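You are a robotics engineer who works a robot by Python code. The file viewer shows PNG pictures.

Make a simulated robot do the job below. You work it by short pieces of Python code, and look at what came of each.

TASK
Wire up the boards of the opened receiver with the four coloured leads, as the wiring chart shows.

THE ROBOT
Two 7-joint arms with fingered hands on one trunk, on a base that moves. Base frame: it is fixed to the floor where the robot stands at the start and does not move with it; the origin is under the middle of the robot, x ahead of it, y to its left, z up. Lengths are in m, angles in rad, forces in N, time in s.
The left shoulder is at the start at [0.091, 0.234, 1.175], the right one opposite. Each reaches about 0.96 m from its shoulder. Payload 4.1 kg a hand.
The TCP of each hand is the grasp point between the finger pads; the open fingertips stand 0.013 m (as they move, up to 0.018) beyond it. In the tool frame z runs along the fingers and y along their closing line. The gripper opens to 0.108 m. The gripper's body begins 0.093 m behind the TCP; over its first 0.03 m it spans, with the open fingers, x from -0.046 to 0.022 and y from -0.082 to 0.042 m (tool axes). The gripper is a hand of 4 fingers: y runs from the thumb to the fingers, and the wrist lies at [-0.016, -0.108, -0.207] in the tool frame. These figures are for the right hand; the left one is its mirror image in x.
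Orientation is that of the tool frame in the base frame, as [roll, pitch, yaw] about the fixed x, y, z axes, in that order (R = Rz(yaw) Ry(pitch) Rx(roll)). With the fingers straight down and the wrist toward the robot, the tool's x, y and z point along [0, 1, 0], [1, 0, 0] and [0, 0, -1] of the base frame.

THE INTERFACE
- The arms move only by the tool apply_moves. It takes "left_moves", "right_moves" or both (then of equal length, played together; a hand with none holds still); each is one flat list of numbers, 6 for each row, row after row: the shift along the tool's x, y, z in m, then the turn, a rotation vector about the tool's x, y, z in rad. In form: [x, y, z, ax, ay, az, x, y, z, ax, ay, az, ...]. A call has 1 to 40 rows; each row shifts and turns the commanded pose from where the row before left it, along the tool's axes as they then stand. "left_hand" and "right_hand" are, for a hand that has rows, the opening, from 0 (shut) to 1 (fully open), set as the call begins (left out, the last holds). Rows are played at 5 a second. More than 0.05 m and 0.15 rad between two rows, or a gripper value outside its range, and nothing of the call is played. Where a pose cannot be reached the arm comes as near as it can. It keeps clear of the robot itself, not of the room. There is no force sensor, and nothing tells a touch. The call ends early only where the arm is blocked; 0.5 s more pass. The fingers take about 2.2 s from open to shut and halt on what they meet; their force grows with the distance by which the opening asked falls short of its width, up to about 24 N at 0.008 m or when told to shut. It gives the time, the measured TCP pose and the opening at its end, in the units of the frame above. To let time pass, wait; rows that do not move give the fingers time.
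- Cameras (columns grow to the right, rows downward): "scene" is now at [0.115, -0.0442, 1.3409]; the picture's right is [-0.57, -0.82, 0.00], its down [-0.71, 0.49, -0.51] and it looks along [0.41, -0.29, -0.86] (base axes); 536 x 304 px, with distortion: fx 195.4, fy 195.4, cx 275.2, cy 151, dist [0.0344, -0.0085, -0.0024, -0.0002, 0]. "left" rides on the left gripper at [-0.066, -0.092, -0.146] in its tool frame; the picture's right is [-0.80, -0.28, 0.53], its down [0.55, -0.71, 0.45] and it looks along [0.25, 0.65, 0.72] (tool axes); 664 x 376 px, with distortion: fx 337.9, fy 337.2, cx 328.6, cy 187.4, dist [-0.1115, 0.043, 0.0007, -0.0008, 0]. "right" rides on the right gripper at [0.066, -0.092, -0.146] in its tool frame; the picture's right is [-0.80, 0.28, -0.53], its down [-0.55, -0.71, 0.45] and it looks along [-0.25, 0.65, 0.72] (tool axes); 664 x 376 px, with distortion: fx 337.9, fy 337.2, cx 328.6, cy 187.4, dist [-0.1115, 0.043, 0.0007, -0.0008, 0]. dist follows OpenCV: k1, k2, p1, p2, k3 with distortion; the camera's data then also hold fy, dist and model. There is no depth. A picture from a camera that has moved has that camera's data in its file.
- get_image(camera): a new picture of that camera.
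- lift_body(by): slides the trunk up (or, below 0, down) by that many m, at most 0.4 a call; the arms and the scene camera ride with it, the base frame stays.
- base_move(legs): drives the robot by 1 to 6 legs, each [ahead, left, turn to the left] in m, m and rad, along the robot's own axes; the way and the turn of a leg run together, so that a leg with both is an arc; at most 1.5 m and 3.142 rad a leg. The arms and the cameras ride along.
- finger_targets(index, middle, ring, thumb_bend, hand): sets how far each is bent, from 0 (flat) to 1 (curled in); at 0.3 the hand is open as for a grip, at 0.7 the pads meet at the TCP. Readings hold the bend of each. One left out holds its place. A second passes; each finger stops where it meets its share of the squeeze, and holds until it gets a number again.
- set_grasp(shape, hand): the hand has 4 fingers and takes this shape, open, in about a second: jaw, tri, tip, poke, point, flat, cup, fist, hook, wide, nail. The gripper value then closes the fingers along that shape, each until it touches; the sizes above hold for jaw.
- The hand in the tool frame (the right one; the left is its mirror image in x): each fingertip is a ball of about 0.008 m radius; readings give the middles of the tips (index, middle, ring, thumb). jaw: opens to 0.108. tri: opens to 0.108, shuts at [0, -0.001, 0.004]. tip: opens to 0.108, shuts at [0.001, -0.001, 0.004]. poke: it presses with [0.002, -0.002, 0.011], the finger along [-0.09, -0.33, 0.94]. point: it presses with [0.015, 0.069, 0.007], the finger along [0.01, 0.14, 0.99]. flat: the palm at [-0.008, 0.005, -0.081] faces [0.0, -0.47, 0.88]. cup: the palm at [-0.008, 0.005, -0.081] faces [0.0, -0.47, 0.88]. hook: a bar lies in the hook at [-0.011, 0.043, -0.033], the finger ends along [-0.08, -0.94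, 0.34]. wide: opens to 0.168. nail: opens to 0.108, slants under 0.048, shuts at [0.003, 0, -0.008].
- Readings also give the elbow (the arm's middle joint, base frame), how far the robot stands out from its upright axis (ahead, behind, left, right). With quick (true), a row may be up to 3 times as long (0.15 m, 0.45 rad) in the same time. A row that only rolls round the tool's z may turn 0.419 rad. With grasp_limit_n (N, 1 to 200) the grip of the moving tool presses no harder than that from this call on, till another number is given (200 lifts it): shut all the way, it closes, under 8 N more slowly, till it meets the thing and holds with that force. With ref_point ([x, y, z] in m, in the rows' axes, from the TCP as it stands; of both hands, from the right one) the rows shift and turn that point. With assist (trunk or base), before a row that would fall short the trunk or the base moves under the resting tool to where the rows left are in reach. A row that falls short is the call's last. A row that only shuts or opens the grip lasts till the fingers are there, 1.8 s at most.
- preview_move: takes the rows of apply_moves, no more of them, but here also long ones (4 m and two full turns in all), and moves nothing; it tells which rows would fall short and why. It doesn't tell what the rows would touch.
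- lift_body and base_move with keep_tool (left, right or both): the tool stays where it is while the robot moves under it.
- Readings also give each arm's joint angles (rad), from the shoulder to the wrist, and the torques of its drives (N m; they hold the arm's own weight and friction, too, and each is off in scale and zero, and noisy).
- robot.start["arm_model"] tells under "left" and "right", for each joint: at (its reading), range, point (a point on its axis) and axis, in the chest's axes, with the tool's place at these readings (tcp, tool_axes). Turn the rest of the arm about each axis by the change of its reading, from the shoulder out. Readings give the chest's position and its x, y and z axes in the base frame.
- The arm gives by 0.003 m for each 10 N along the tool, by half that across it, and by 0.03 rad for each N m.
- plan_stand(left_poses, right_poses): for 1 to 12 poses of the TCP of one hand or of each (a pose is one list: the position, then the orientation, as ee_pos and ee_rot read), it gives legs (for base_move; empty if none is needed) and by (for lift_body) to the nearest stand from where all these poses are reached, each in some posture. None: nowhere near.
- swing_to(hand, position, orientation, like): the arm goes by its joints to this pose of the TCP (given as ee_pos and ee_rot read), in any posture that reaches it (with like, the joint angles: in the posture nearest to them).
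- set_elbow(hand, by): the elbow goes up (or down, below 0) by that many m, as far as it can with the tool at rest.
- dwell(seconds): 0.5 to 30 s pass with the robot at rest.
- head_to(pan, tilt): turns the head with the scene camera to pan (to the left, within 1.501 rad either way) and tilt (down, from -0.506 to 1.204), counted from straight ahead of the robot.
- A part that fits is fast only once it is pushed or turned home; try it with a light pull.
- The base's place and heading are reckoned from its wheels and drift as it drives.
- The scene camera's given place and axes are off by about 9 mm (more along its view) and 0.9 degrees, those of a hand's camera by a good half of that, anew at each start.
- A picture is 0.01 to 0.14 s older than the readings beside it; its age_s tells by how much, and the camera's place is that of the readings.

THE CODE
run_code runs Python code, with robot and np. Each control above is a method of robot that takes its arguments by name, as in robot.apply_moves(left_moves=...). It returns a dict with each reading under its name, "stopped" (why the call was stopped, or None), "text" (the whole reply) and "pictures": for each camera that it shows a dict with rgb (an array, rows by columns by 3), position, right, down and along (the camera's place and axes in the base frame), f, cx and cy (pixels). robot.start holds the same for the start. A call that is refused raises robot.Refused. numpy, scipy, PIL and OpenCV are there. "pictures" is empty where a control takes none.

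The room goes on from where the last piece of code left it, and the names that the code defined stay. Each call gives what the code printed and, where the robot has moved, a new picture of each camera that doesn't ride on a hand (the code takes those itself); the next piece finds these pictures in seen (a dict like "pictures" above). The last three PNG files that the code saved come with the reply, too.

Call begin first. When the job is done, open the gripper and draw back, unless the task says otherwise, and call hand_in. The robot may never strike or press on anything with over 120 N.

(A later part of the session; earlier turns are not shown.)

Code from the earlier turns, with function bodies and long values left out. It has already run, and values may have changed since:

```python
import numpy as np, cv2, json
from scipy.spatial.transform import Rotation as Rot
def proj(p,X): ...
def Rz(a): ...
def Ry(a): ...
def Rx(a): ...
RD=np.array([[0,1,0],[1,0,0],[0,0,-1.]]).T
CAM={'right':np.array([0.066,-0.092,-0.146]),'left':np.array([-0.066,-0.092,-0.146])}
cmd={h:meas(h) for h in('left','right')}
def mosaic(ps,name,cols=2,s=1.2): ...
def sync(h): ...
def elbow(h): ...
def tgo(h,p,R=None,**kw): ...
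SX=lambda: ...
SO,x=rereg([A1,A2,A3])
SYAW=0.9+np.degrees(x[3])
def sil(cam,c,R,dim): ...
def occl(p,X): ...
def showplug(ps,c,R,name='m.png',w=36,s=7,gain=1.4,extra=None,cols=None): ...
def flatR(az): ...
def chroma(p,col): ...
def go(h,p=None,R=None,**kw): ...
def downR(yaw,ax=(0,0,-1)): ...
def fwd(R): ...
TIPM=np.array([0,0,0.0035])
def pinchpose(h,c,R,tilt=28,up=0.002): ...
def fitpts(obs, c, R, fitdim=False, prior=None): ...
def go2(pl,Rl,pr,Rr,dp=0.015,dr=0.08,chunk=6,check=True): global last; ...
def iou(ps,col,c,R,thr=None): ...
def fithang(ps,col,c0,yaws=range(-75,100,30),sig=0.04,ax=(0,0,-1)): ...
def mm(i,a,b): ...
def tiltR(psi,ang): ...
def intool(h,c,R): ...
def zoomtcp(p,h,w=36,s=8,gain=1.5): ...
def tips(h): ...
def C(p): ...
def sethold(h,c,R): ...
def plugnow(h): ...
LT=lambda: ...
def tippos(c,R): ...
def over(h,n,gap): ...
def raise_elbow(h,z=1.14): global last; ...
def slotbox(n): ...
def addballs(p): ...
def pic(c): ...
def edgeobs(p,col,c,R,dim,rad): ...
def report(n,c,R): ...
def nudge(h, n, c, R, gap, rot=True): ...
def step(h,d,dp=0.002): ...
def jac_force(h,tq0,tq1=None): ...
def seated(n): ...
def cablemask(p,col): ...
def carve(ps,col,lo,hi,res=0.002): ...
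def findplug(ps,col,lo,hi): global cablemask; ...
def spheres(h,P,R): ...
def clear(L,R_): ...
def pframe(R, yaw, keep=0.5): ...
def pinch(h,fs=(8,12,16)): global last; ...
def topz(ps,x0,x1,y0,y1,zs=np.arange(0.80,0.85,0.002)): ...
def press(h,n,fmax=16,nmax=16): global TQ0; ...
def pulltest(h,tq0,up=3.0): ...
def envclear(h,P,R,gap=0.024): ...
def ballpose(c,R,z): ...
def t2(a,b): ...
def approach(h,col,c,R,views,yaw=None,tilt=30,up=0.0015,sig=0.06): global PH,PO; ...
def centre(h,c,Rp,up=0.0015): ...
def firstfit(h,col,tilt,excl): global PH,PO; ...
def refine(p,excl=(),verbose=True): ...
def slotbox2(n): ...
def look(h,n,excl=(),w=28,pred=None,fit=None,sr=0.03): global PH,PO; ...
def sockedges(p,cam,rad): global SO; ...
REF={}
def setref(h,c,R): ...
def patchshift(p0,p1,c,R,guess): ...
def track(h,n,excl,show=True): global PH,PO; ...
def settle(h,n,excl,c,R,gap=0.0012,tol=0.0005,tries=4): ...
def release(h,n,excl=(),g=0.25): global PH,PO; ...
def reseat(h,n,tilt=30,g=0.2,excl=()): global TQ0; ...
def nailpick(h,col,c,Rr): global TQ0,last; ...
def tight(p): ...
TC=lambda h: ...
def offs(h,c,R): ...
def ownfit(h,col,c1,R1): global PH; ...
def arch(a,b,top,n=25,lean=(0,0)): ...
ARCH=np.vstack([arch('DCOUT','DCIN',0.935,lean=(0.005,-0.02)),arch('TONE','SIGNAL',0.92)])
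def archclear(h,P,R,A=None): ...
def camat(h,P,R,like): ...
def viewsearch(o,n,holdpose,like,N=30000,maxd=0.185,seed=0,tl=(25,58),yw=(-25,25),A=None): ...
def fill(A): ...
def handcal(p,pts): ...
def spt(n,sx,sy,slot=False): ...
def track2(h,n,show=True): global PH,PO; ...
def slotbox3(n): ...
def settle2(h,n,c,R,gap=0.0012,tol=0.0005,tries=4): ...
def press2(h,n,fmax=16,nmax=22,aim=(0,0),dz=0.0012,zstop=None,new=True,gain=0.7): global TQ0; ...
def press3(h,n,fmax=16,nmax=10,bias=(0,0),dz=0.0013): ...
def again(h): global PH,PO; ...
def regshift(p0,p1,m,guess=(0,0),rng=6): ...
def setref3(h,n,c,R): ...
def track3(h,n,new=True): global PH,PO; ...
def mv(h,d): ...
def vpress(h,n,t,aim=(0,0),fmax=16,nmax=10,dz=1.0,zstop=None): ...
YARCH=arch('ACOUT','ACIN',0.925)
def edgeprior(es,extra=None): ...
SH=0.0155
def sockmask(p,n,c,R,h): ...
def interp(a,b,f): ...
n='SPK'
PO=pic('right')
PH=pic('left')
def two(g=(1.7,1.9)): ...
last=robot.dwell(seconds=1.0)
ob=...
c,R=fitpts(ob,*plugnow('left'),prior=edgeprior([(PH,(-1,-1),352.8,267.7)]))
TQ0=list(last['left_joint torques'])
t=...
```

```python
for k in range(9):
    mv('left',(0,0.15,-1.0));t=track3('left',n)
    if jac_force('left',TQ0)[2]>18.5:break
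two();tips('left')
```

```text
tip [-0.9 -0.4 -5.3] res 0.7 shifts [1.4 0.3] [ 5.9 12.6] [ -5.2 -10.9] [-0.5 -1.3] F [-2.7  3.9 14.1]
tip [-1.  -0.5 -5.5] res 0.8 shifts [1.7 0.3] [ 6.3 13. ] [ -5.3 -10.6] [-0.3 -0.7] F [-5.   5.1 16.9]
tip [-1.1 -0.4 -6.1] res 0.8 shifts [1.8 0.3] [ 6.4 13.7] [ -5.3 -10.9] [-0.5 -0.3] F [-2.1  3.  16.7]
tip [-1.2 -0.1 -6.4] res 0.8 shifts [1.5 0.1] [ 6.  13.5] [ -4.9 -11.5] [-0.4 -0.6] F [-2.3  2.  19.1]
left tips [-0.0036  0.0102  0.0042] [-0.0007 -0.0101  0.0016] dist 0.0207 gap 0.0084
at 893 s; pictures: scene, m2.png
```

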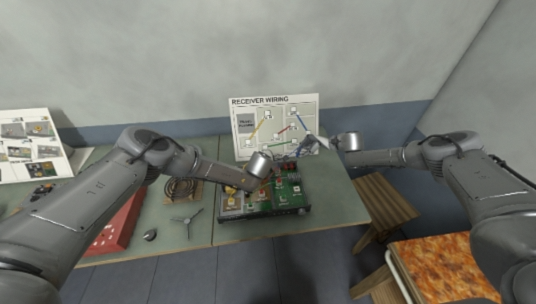

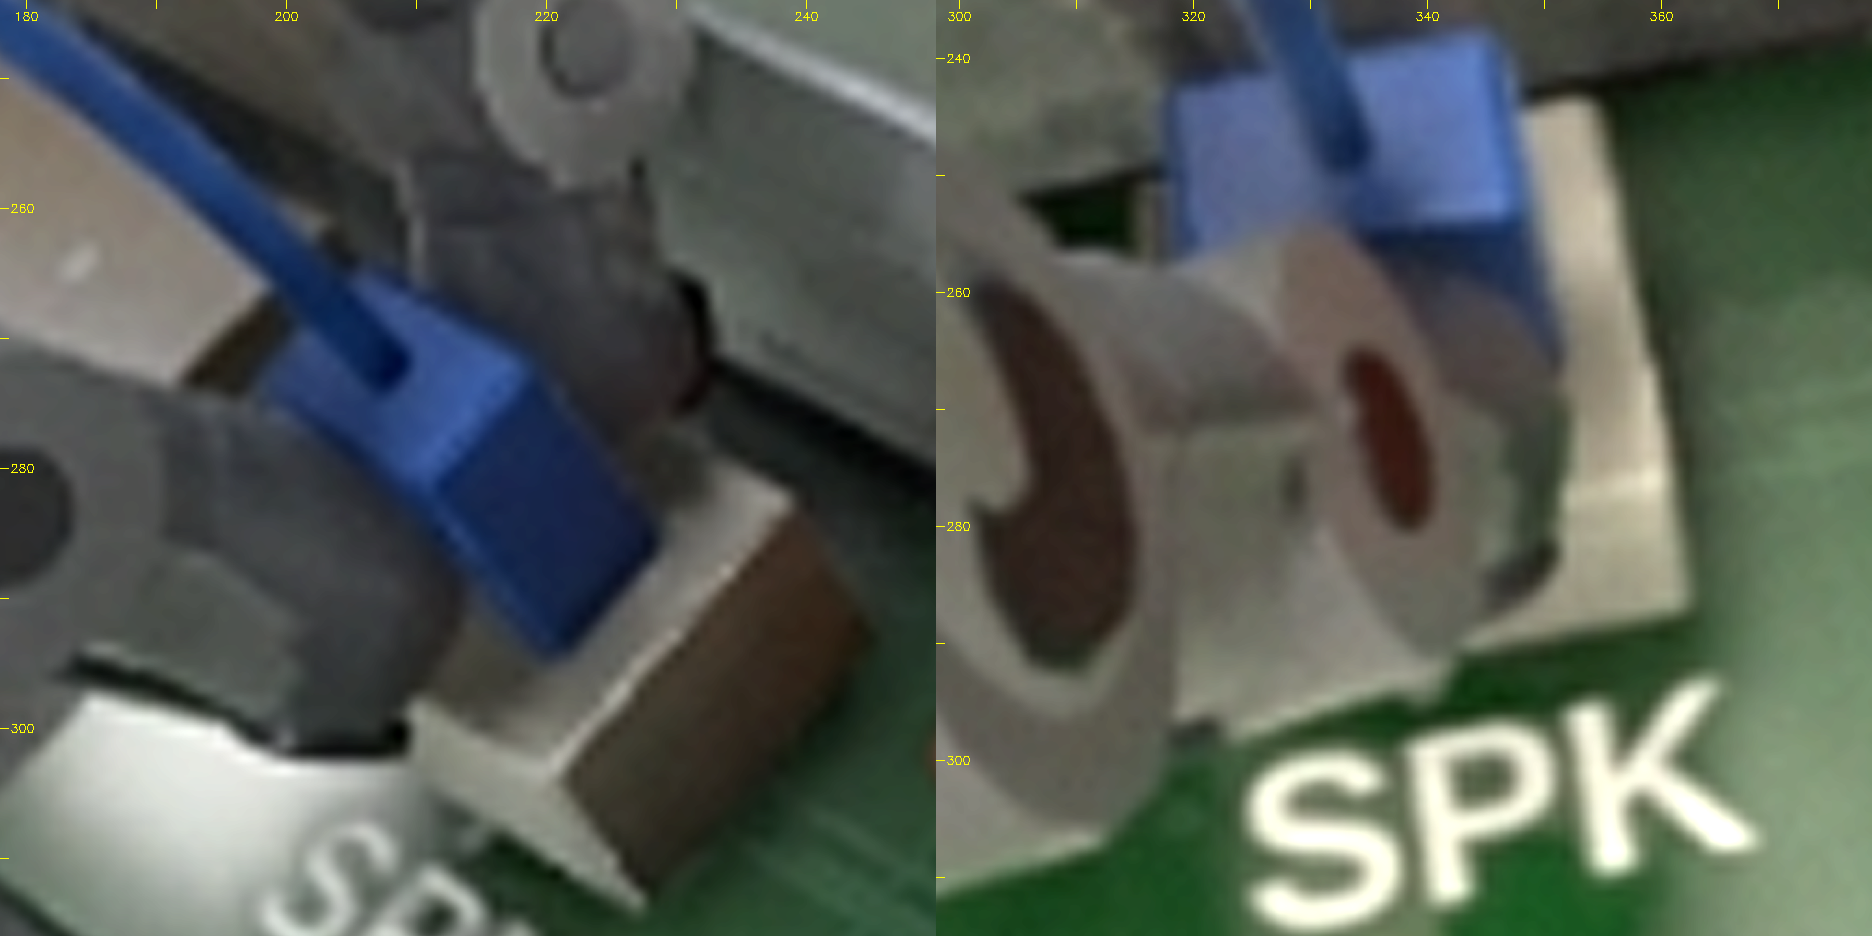

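```python
handcal(PO,[(spt(n,-1,-1),220.7,304.2),(spt(n,-1,1),239.4,282.5)])
handcal(PH,[(spt(n,-1,1),354.5,242.9),(spt(n,-1,-1),360.9,276.6),(spt(n,-1,-1)-[0,0,SH],362.7,287.1)])
ob=[(PO,(1,-1,-1),197.6,273.6),(PO,(1,1,-1),206.1,264.4),(PO,(-1,1,-1),219,272.3),(PO,(-1,-1,-1),211.5,281.5),(PO,(-1,1,1),229,285.7),(PO,(-1,-1,1),220.5,295.3),(PH,(1,1,-1),317.1,243.3),(PH,(-1,1,-1),346.5,237.6),(PH,(-1,-1,-1),348.1,253.8)]
c,R=fitpts(ob,*seated(n));report(n,c,R);print((c-SO[n])*1000)
showplug([PO,PH],*seated(n),w=40,s=7,extra=[slotbox3(n)]);mosaic([PO],'m2.png',1,2)
```

```text
before [1.6 0.8 2.5 0.5]
after [-0.4  0.1  0.5 -0.1] [-0.4  0.4 -1.2 -2.5  1.8  2.3]
before [0.1 1.2 0.4 1.3 0.9 1.9]
after [-0.3 -0.1 -0.1 -0.2  0.4  0.4] [-0.3  1.1  1.1 -0.4  0.3  1.5]
res [-0.2 -0.  -0.1  0.1  0.4  0.3 -0.8  0.6  0.   0.3  0.5 -0.1 -0.1 -0.7
 -0.7  0.3  0.3 -0.7] 
c [ 0.4617 -0.2605  0.8183] axis [ 0.0497  0.0403 -0.998 ] width [-0.0072  0.9992  0.04  ] dim [0.0154 0.009  0.0188]
tip-slot mm [-0.3  0.8 -6.9] rot deg [ 2.3 -2.8 -0.5]
[-1.1483  0.0938 10.0031]
at 893 s; pictures: m.png, m2.png
```

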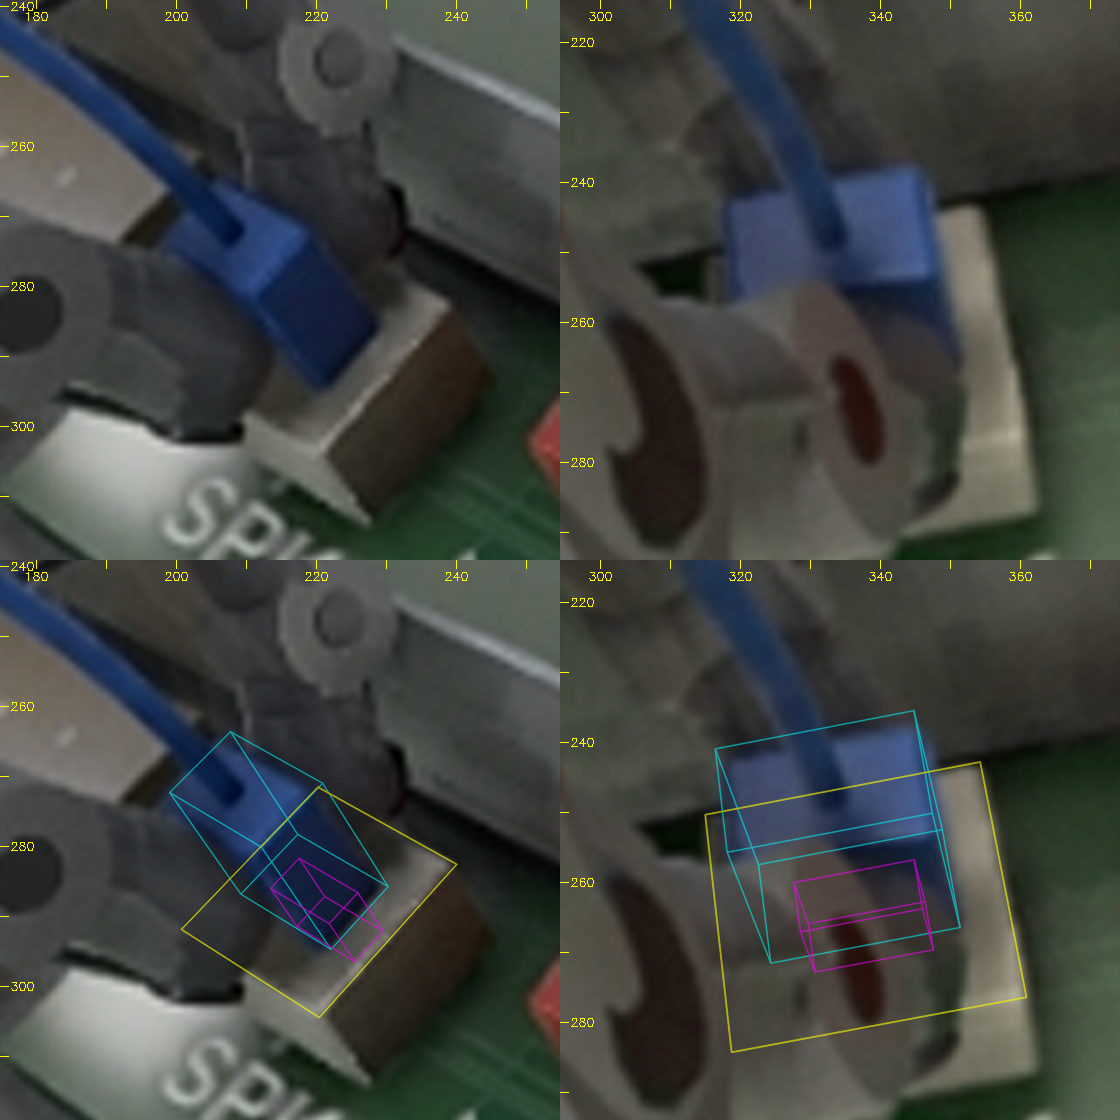

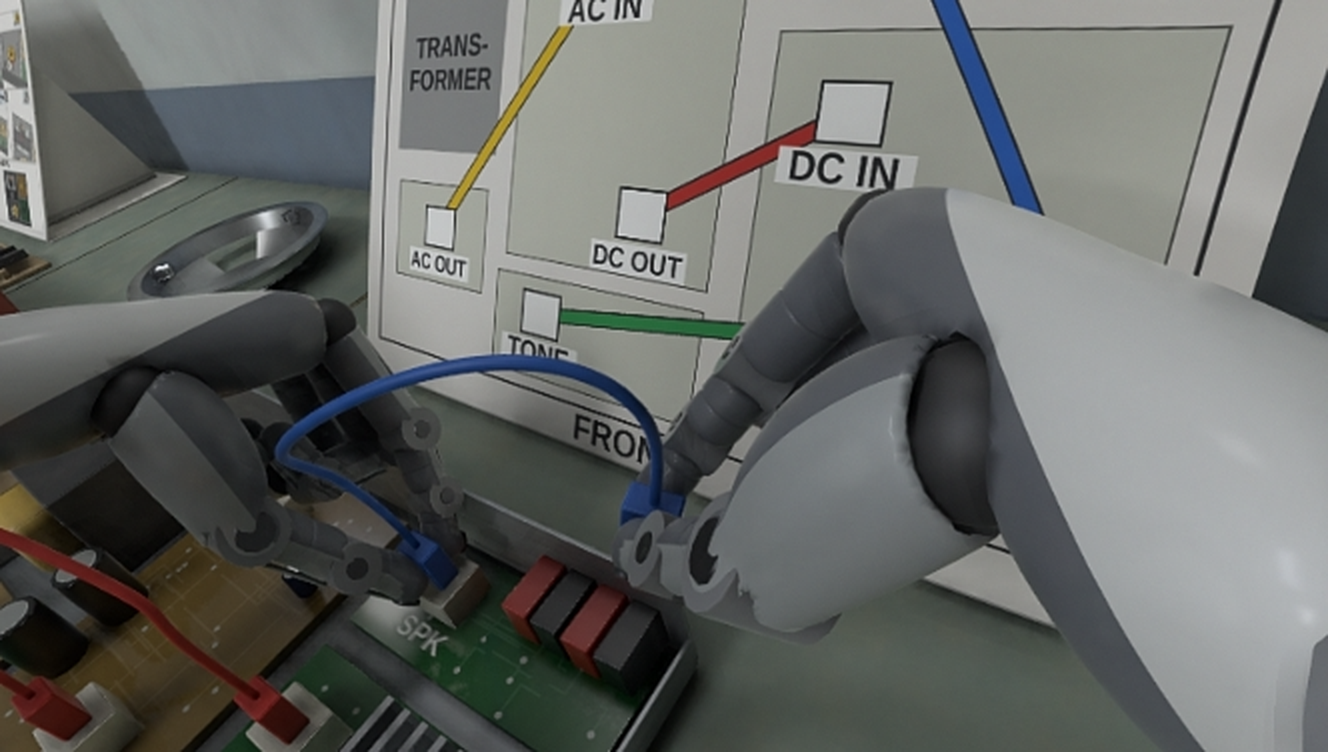

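```python
setref3('left',n,c,R)
mv('left',(0,0,3));t=track3('left',n)
P,Rh=cmd['left'];pv_=P+Rh@TIPM;dR=Ry(-4)
go('left',pv_+dR@(P-pv_),dR@Rh,dr=0.03,quiet=True);t=track3('left',n)
for k in range(6):
    mv('left',(0.2,0,-1.0));t=track3('left',n)
    if jac_force('left',TQ0)[2]>18.5:break
print('pull');tips('left')
for d in (3,3,2,1.5,1.2,1.2,1,1,1):
    mv('left',(0,0,d));t=track3('left',n)
    if jac_force('left',TQ0)[2]<-3.5:break
two()
```

```text
tip [-0.4  0.8 -6.8] res 0.1 shifts [-0.5  0.6] [-0.7  0.5] [-0.1 -0. ] [-0.1  0.2] F [-3.7  5.7 13.4]
tip [ 0.4  0.8 -6.2] res 0.9 shifts [-0.6  0.1] [-0.5 -0.2] [0.4 0.8] [-0.2 -1.5] F [ 4.  -1.2  7.1]
tip [ 0.4  0.7 -6.2] res 0.9 shifts [-0.6  0.4] [-0.5  0.1] [0.3 0.6] [-0.2 -1.7] F [ 2.9 -0.3 10.1]
tip [ 0.6  0.8 -6.3] res 1.0 shifts [-0.2  0.2] [ 0.2 -0.2] [0.3 1. ] [-0.4 -1.7] F [ 0.7 -0.1 11.9]
tip [ 0.9  0.8 -6.4] res 0.8 shifts [0.1 0.1] [ 0.8 -0.6] [0.3 1.2] [-0.4 -1.6] F [-2.4  1.5 16.3]
tip [ 0.9  0.8 -6.4] res 0.8 shifts [0.2 0.2] [ 0.9 -0.5] [0.1 1.4] [-0.5 -1.5] F [-4.5  4.1 17.8]
tip [ 1.   0.8 -6.5] res 0.9 shifts [0.6 0. ] [ 1.5 -0.7] [0.3 1.7] [-0.4 -1.4] F [-4.7  2.9 18.1]
tip [ 1.   0.9 -6.6] res 0.7 shifts [0.6 0.2] [ 1.4 -0.6] [0.4 2.1] [-0.3 -0.6] F [-4.4  1.9 19.7]
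pull
left tips [-0.0043  0.0104  0.0047] [-0.001  -0.0095  0.0025] dist 0.0203 gap 0.0087
tip [ 1.   0.8 -6.5] res 0.6 shifts [0.4 0.4] [ 1.3 -0.5] [0.3 2.1] [-0.4 -0.7] F [-3.6  3.  17.1]
tip [ 0.9  0.8 -6.4] res 0.7 shifts [-0.4  0.4] [ 0.3 -0.5] [0.4 2.1] [-0.3 -0.8] F [-5.6  5.2 14.3]
tip [ 1.   0.8 -6.5] res 0.8 shifts [-0.8  0.5] [ 0.1 -0.3] [0.5 2.2] [-0.3 -0.8] F [-3.   3.4  9.7]
tip [ 0.9  0.8 -6.4] res 0.8 shifts [-0.9  0.6] [-0.1 -0.2] [0.5 2.2] [-0.2 -0.6] F [0.6 1.7 3.9]
tip [ 1.   0.8 -6.3] res 0.8 shifts [-1.3  0.5] [-0.6 -0.3] [0.7 2.6] [-0.1 -0.5] F [-0.1  0.9 -0.2]
tip [ 1.   0.8 -6.3] res 0.9 shifts [-1.3  0.5] [-0.6 -0.3] [0.7 2.7] [ 0.  -0.4] F [ 1.9 -0.6 -2.6]
tip [ 1.   0.7 -6.3] res 0.9 shifts [-1.3  0.6] [-0.5 -0.2] [0.9 3.3] [0.2 0.1] F [ 3.6 -1.9 -8.3]
at 905 s; pictures: scene, m2.png
```

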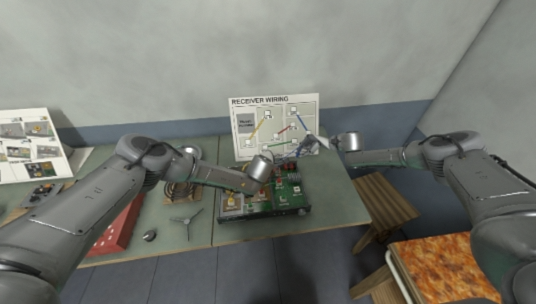

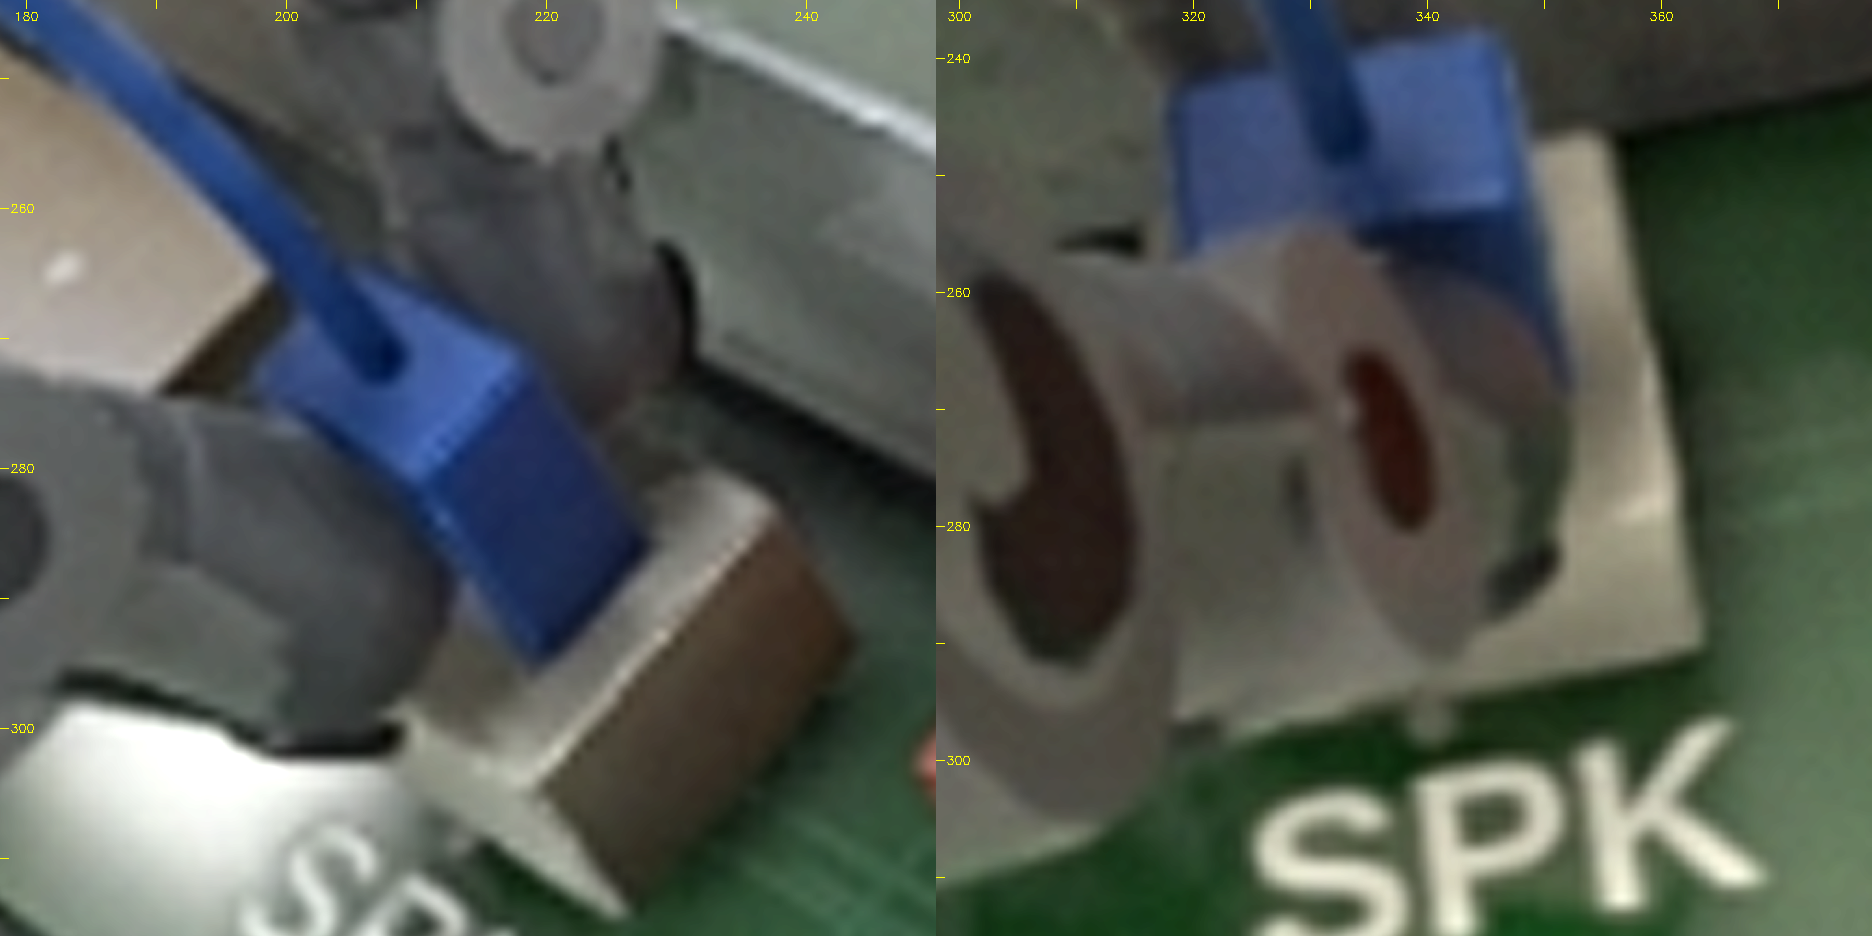

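```python
mv('left',(0,0,-6));mv('left',(0,0,-4));t=track3('left',n)
mv('left',(-0.5,0,7));t=track3('left',n)
go('left',grip=0.15,quiet=True);go('left',grip=0.15,quiet=True);tips('left');print(jac_force('left',TQ0))
sync('left');go('left',cmd['left'][0]+[-0.001,0.008,0.016],dp=0.005,quiet=True);print(jac_force('left',TQ0))
go('left',cmd['left'][0]+[0,0.02,0.03],dp=0.008,grip=0.25,quiet=True)
last=robot.dwell(seconds=0.5)
DONE=['DCOUT','DCIN','TONE','SIGNAL','ACOUT','ACIN','SPK']
again('left');handcal(PO,[(spt(n,1,-1),199.3,292.1),(spt(n,-1,-1),219.4,304.4),(spt(n,-1,1),238.2,282.5)])
showplug([PO,PH],*seated(n),w=32,s=7,name='m2.png',extra=[slotbox3(n)]);mosaic([PH,PO],'m.png',2,1.4);tips('right')
```

```text
tip [ 1.   0.8 -6.4] res 0.8 shifts [-0.3  0.1] [ 0.4 -0.7] [0.6 2.7] [-0.1 -0.3] F [-2.5  1.5 12.8]
tip [ 0.9  0.8 -6.5] res 0.8 shifts [-1.   0.6] [-0.2 -0.2] [0.7 2.8] [0.1 0. ] F [-0.1  1.3  4.6]
left tips [-0.004   0.012   0.0043] [ 0.0001 -0.0142  0.0032] dist 0.0265 gap 0.0151
[-5.1968  1.4183  3.7536]
[0.707  0.5181 0.2438]
before [-1.  -0.1 -1.4  0.3 -0.4  0.3]
after [-0.  -0.2 -0.5  0.1  0.5  0.1] [-0.7  0.4 -1.7 -2.9  1.5  4. ]
right tips [0.0015 0.0102 0.0036] [ 0.0007 -0.012   0.0026] dist 0.0222 gap 0.0056
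at 913 s; pictures: scene, m2.png, m.png
```

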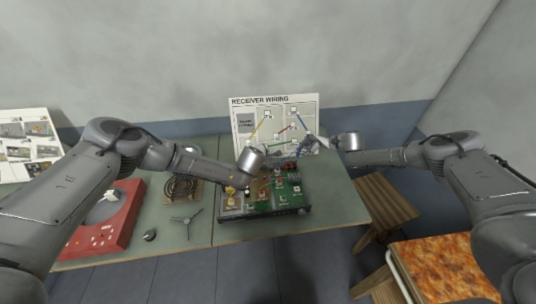

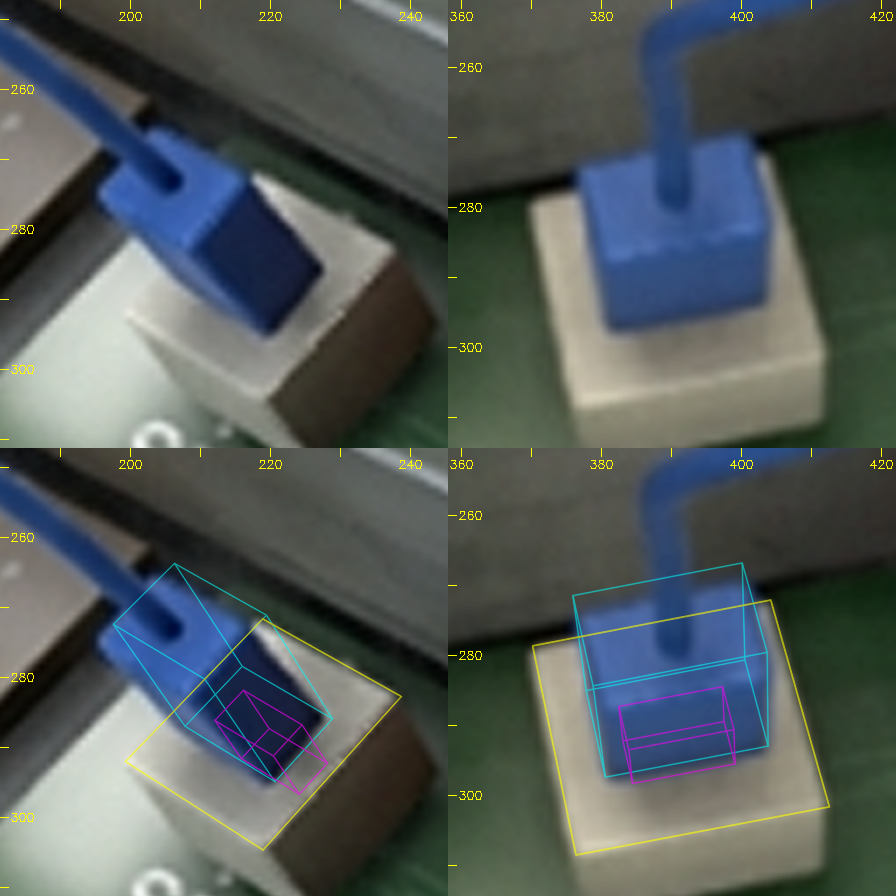

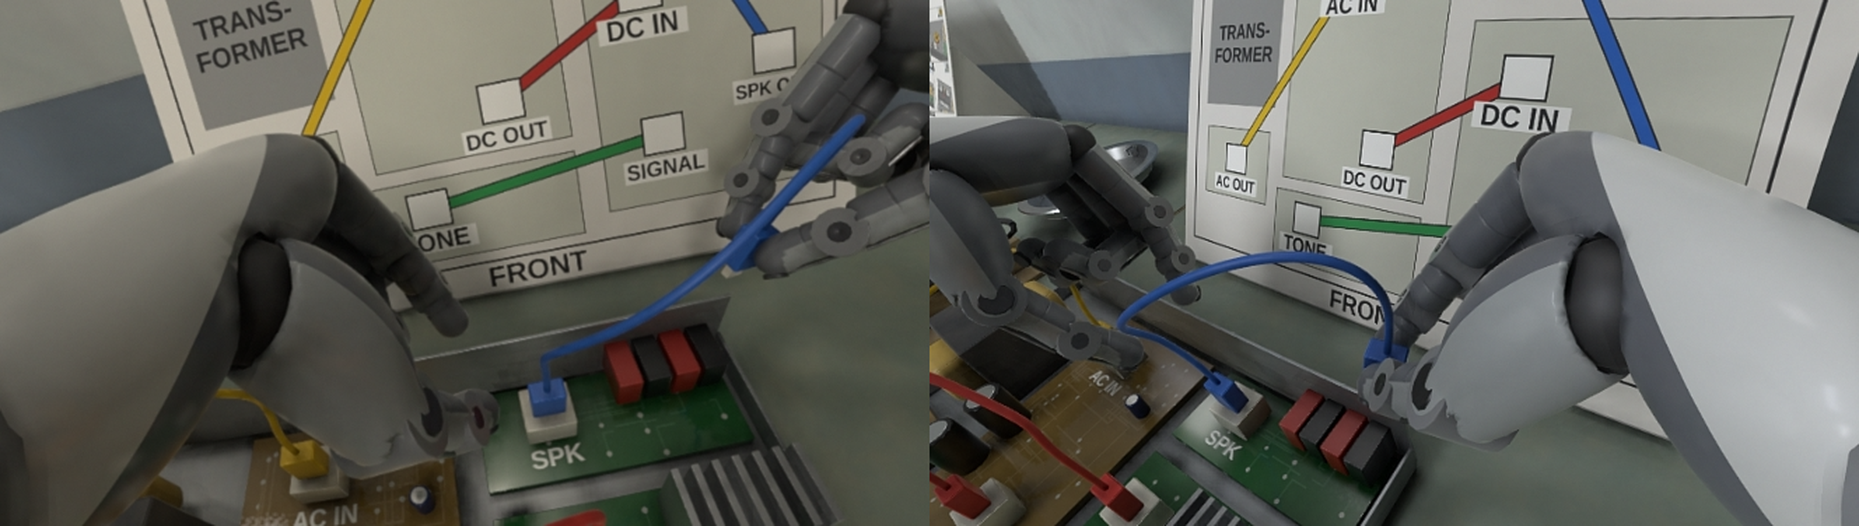

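```python
n='SPKOUT'
tgo('left',cmd['left'][0]+[0,0.01,0.11],Rx(-28)@RD,dp=0.012)
BARCH=arch('SPK','SPKOUT',0.925)
ALL=np.vstack([ARCH,YARCH,BARCH,arch('DCOUT','DCIN',0.93,lean=(0.0,0.01))])
def viewsearch2(o,n,holdpose,like,A,N=40000,seed=1):
    rng=np.random.default_rng(seed);res=[];s=-1;T=SO[n]+[0,0,0.006]
    for k in range(N):
        P=T+[rng.uniform(-0.1,0.14),rng.uniform(0.0,0.17),rng.uniform(0.04,0.19)]
        ti,ya,pi_=rng.uniform(20,65),rng.uniform(-15,40),rng.uniform(-10,30)
        R=Rz(s*ya)@Ry(pi_)@Rx(s*ti)@RD
        cp=P+R@CAM[o];d=cp-T;D=np.linalg.norm(d);el=np.degrees(np.arcsin(d[2]/D));az=np.degrees(np.arctan2(-d[0],d[1]))
        if az<-8 or az>32:continue
        uv=proj(camat(o,P,R,like),T)[0];x=664-uv[0]
        if not(50<x<290 and 40<uv[1]<335):continue
        cl=clear((P,R),holdpose)[0]
        if cl<0.015:continue
        ac=archclear(o,P,R,A)
        if ac<0.006:continue
        ec=min([v[0] for v in envclear(o,P,R).values()]+[1])
        if ec<0.015:continue
        res.append((np.cos(np.radians(el))/D-0.01*abs(az-5),P,R,dict(ti=round(ti),ya=round(ya),pi=round(pi_),D=round(D,3),el=round(el),az=round(az),uv=np.round(uv),cl=cl,ac=round(ac,3),ec=ec)))
    res.sort(key=lambda r:-r[0])
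    for r in res[:8]:print(round(r[0],2),r[1],r[3])
    return res
VS=viewsearch2('left',n,over('right',n,0),PH,fill(ALL))
```

```text
left t=916.1 p [ 0.4606 -0.2194  0.976 ] err(mm) [ 1.6 -0.3 -0.1] rot err [0.004 0.003 0.   ] gap 0.0283 stopped None
2.55 [ 0.4424 -0.2324  0.862 ] {'ti': 21, 'ya': 39, 'pi': -9, 'D': np.float64(0.25), 'el': 50, 'az': 1, 'uv': array([542., 241.]), 'cl': 0.103, 'ac': 0.007, 'ec': 1}
2.54 [ 0.4453 -0.2327  0.8628] {'ti': 31, 'ya': 27, 'pi': -9, 'D': np.float64(0.251), 'el': 49, 'az': 0, 'uv': array([547., 299.]), 'cl': 0.106, 'ac': 0.01, 'ec': 0.029}
2.49 [ 0.444  -0.2311  0.8581] {'ti': 29, 'ya': 40, 'pi': -7, 'D': np.float64(0.261), 'el': 47, 'az': -6, 'uv': array([527., 250.]), 'cl': 0.104, 'ac': 0.008, 'ec': 0.027}
2.49 [ 0.4319 -0.2078  0.8556] {'ti': 24, 'ya': 6, 'pi': -9, 'D': np.float64(0.229), 'el': 54, 'az': 15, 'uv': array([606., 322.]), 'cl': 0.114, 'ac': 0.007, 'ec': 1}
2.4 [ 0.3947 -0.2035  0.8738] {'ti': 29, 'ya': 36, 'pi': -9, 'D': np.float64(0.29), 'el': 44, 'az': 12, 'uv': array([476., 225.]), 'cl': 0.11, 'ac': 0.006, 'ec': 1}
2.38 [ 0.4291 -0.2373  0.8688] {'ti': 25, 'ya': 27, 'pi': -10, 'D': np.float64(0.245), 'el': 53, 'az': 10, 'uv': array([531., 284.]), 'cl': 0.095, 'ac': 0.011, 'ec': 1}
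2.35 [ 0.4159 -0.2172  0.8788] {'ti': 36, 'ya': 23, 'pi': -8, 'D': np.float64(0.278), 'el': 48, 'az': 8, 'uv': array([502., 292.]), 'cl': 0.109, 'ac': 0.007, 'ec': 1}
2.35 [ 0.385  -0.1837  0.8649] {'ti': 22, 'ya': 38, 'pi': -3, 'D': np.float64(0.292), 'el': 45, 'az': 13, 'uv': array([476., 169.]), 'cl': 0.124, 'ac': 0.009, 'ec': 1}
at 916 s; pictures: scene
```

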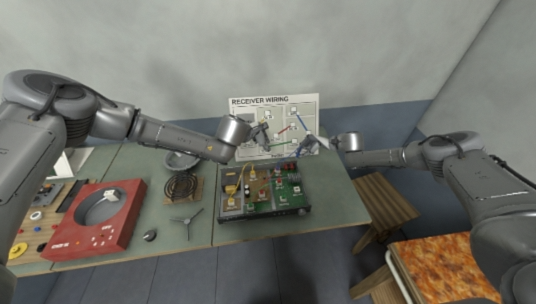

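```python
sync('right');sync('left')
pr,Rr=over('right',n,0.03)
tgo('right',np.array([0.45,-0.36,0.905]),Rz(10)@Rx(38)@RD,dp=0.008,dr=0.05,quiet=True);tips('right')
tgo('right',pr*[1,1,0]+[0,-0.005,0.90],Rr,dp=0.008,dr=0.05,quiet=True);tips('right')
tgo('right',pr,Rr,dp=0.008);tips('right')
PLc=np.array([0.44,-0.222,0.885]);RLc=Rz(-30)@Ry(-8)@Rx(-31)@RD
print(proj(camat('left',PLc,RLc,PH),SO[n]),archclear('left',PLc,RLc,fill(ALL)),clear((PLc,RLc),(pr,Rr)))
tgo('left',PLc+[0.005,0.005,0.09],RLc,dp=0.012,grip=0.1,quiet=True)
last=robot.dwell(seconds=0.5)
B1=pic('left');B2=pic('right');mosaic([B1,B2],'m.png',2,1.4);print(elbow('left'),elbow('right'))
```

```text
right tips [0.0012 0.0083 0.0037] [-0.0005 -0.0121  0.0034] dist 0.0205 gap 0.0073
right tips [0.0012 0.0083 0.0037] [-0.0001 -0.0124  0.0031] dist 0.0207 gap 0.0071
right t=924.4 p [ 0.349  -0.3299  0.8646] err(mm) [-0.6  3.6  1.1] rot err [-0.002  0.007  0.003] gap 0.0067 stopped None
right tips [0.0014 0.0102 0.0042] [ 0.0012 -0.0108  0.0035] dist 0.0210 gap 0.0067
[[524.9482 297.5824]] 0.017905113533950537 (0.112, (0, 2))
[0.209  0.2064 1.2715] [ 0.0473 -0.6959  1.1672]
at 926 s; pictures: scene, m.png
```

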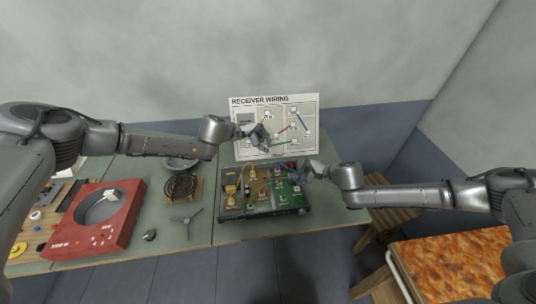

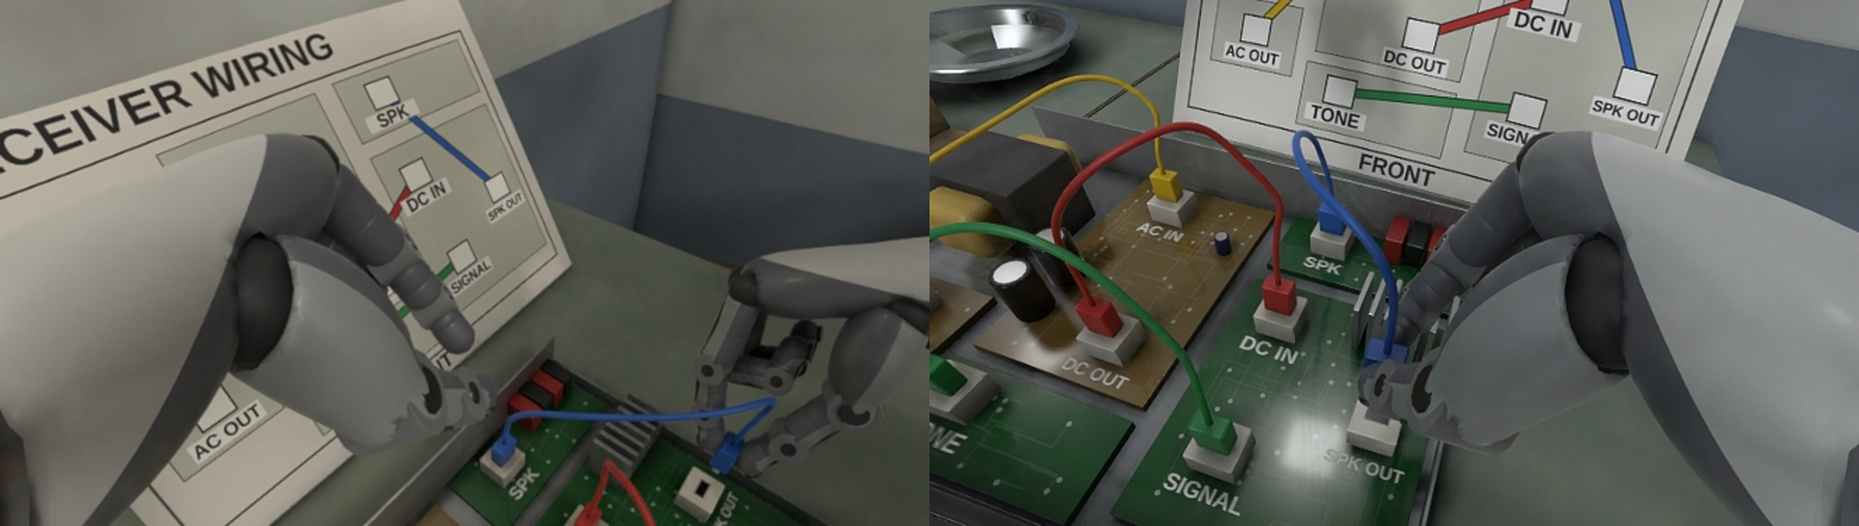

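```python
tgo('left',PLc+[0.003,0.003,0.01],RLc,dp=0.01);last=robot.dwell(seconds=0.5)
B1=pic('left');refine(B1,DONE);refine(B2,DONE)
go('right',grip=0.0,grasp_limit_n=12,quiet=True);tips('right');go('right',grip=0.0,grasp_limit_n=15,quiet=True);tips('right')
go('right',*over('right',n,0.008),dp=0.005);last=robot.dwell(seconds=1.0);tips('right')
PO=pic('left');PH=pic('right');PO['dx']=B1['dx'];PH['dx']=B2['dx']
uo=np.round(proj(C(PO),SO[n]+[0,0,0.008])[0]);uh=np.array([324,272]);print(uo)
two((1.8,1.5));mosaic([PO,PH],'m.png',2,1.4)
```

```text
left t=929.2 p [ 0.4422 -0.2193  0.8937] err(mm) [-0.8 -0.3 -1.3] rot err [-0.008  0.001 -0.004] gap 0.0097 stopped None
left ['SPKOUT'] [0.1] edges {'DCIN': 9, 'SPK': 2, 'SPKOUT': 23} med 0.17 dx [0.4 0.1 1.3 0.  0.1 2.1]
right [] [] edges {'ACIN': 14, 'TONE': 8, 'DCOUT': 5, 'SIGNAL': 11, 'DCIN': 11, 'SPK': 7, 'SPKOUT': 10} med 0.11 dx [-0.6  0.1  1.3 -1.4  1.3  1.4]
right tips [0.0014 0.0097 0.0034] [ 0.0004 -0.0107  0.0028] dist 0.0204 gap 0.0073
right tips [0.0014 0.0101 0.004 ] [ 0.0004 -0.0107  0.0028] dist 0.0209 gap 0.0074
right t=932.6 p [ 0.3476 -0.3314  0.8411] err(mm) [-2.   2.1 -0.4] rot err [-0.002  0.007  0.001] gap 0.0073 stopped None
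right tips [0.0014 0.0101 0.004 ] [ 0.0004 -0.0107  0.0028] dist 0.0209 gap 0.0073
[529. 296.]
at 934 s; pictures: scene, m2.png, m.png
```

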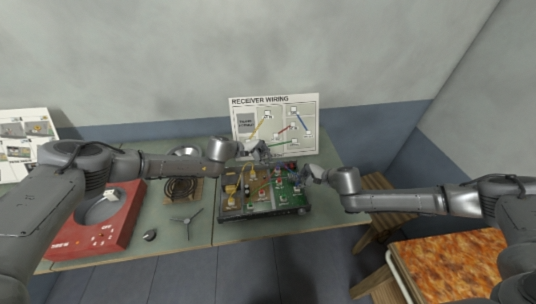

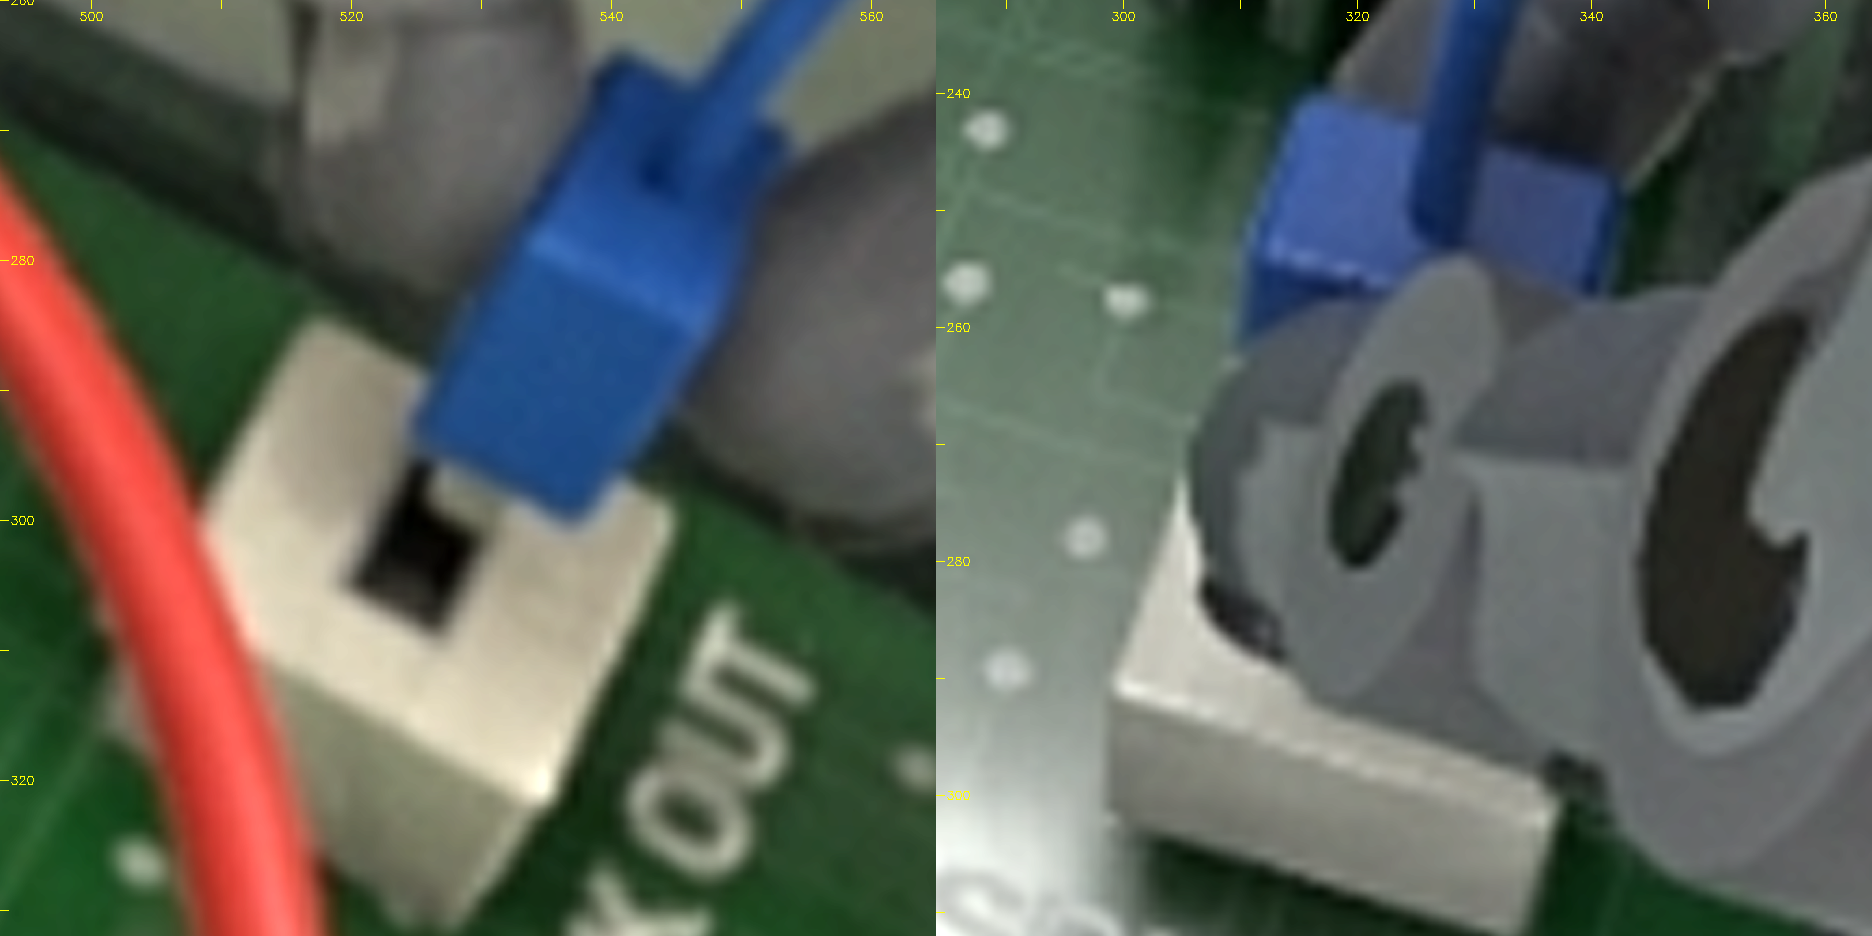

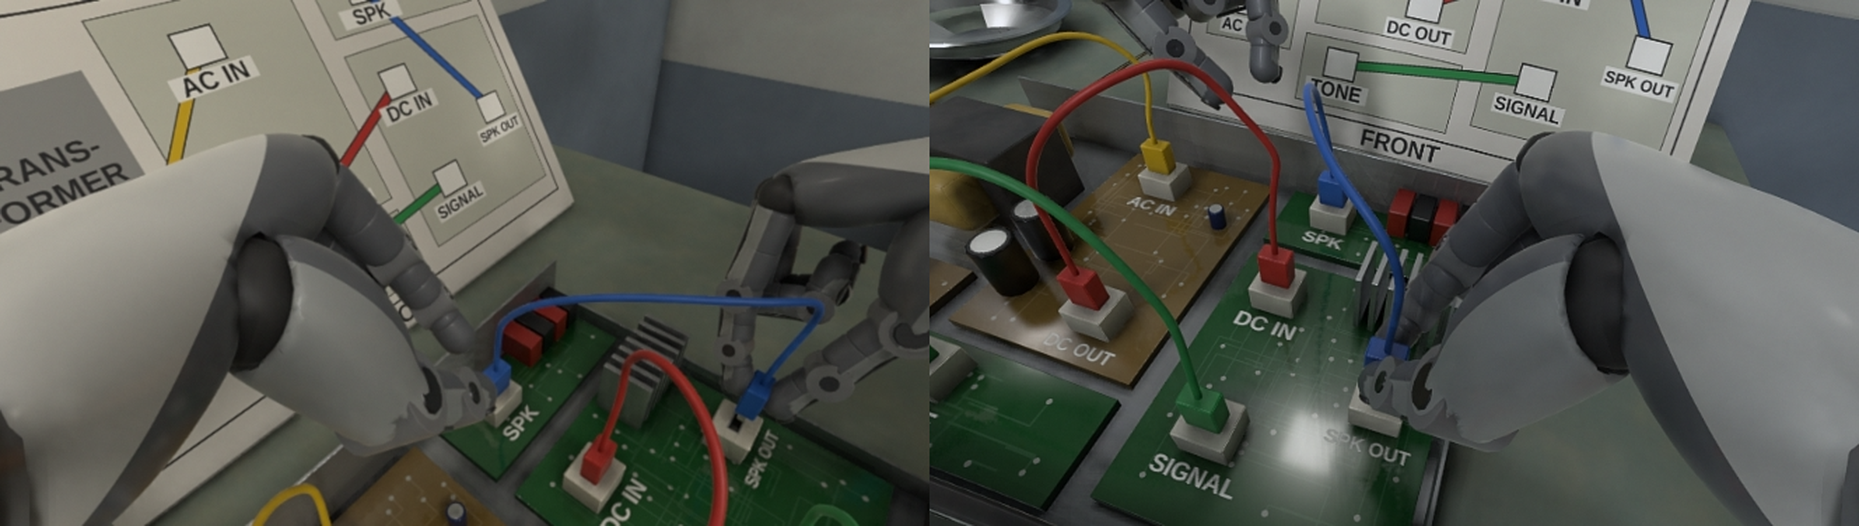

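```python
handcal(PO,[(spt(n,-1,1),517.4,284),(spt(n,-1,-1),545.3,299.4),(spt(n,1,-1),535.3,321.9),(spt(n,1,1,1),519.2,305.2),(spt(n,1,-1,1),526.8,309.2)])
handcal(PH,[(spt(n,1,-1),298.7,291),(spt(n,-1,-1),336.5,302.8),(spt(n,1,-1)-[0,0,SH],298.9,302.3)])
ob=[(PO,(-1,1,-1),540.1,263.5),(PO,(-1,-1,-1),554.3,270.8),(PO,(1,1,-1),533.4,278.7),(PO,(1,-1,-1),547.8,286.2),(PO,(1,1,1),524.2,293.7),(PO,(1,-1,1),537.5,300.9),(PH,(1,1,-1),315.7,239.5),(PH,(1,-1,-1),311,252.9),(PH,(-1,1,-1),343.5,247.6)]
c,R=fitpts(ob,*plugnow('right'),prior=edgeprior([(PH,(1,-1),309.6,261.5)]))
report(n,c,R);report(n,*plugnow('right'));print(offs('right',c,R))
showplug([PO,PH],c,R,w=44,s=7,extra=[slotbox(n),slotbox3(n)])
setref3('right',n,c,R);TQ0=list(last['right_joint torques'])
im=PO['rgb'].astype(int);red=cv2.dilate(((im[...,0]>1.6*im[...,1])&(im[...,0]>60)).astype('uint8'),np.ones((7,7),'uint8'))>0;REF['right']['masks'][0]&=~red
m=np.zeros_like(red);m[289:308,293:312]=True;m[299:314,312:340]=True;REF['right']['masks'][1]=m
print([m.sum() for m in REF['right']['masks']])
t=(tippos(c,R)-SO[n])*1000
if np.abs(np.degrees(Rot.from_matrix(R@downR(SYAW).T).as_rotvec())).max()<3.5:
    mv('right',(-t[0],-t[1],-2));t=track3('right',n)
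    for k in range(4):
        mv('right',(-0.8*t[0],-0.8*t[1],max(2.2-t[2],-3)));t=track3('right',n)
        if abs(t[:2]).max()<0.35 and t[2]<2.9:break
    two((1.8,1.5))
```

```text
before [-0.2  0.2  0.3  0.2 -0.8  0.5  0.2 -0.4  0.1 -0.1]
after [-0.1  0.1  0.4  0.1 -0.7  0.4  0.2 -0.4  0.2 -0.2] [0.1 0.  1.2 0.7 1.1 3.5]
before [ 0.5  0.1  1.   0.4 -0.4 -0.2]
after [ 0.2  0.   0.5  0.2 -0.7 -0.3] [-0.1 -0.1  0.4 -1.1  0.9  2.7]
res [ 0.7  0.3 -0.  -0.3  0.1 -0.2 -0.4 -0.5  0.   0.5 -0.3  0.4 -0.  -0.1
 -0.3  0.2 -0.2 -0.2] 
c [ 0.3494 -0.327   0.8347] axis [ 0.0161  0.0126 -0.9998] width [-0.0298  0.9995  0.0121] dim [0.0154 0.009  0.0188]
tip-slot mm [-0.8  0.9  9.5] rot deg [ 0.7 -0.9  0.9]
tip-slot mm [-2.3  2.1  7.7] rot deg [-0.1  0.4  0.1]
[-1.5228 -2.7713 -3.5156]
[np.int64(1083), np.int64(781)]
tip [1.4 0.1 8.5] res 0.1 shifts [0.2 0. ] [-3.1 -1.6] [-2.2  1.9] [ 0. -0.] F [ 0.5  0.5 -0.7]
tip [-0.1 -0.   5.1] res 0.1 shifts [0.  0.1] [-2.6  2.4] [-1.2 -2.8] [-0. -0.] F [ 0.5  0.4 -0.2]
tip [0.  0.1 2.4] res 0.2 shifts [-0.1  0.2] [-4.3  5. ] [-0.7 -4.5] [0. 0.] F [-0.2 -0.6  0.9]
at 936 s; pictures: scene, m.png, m2.png
```

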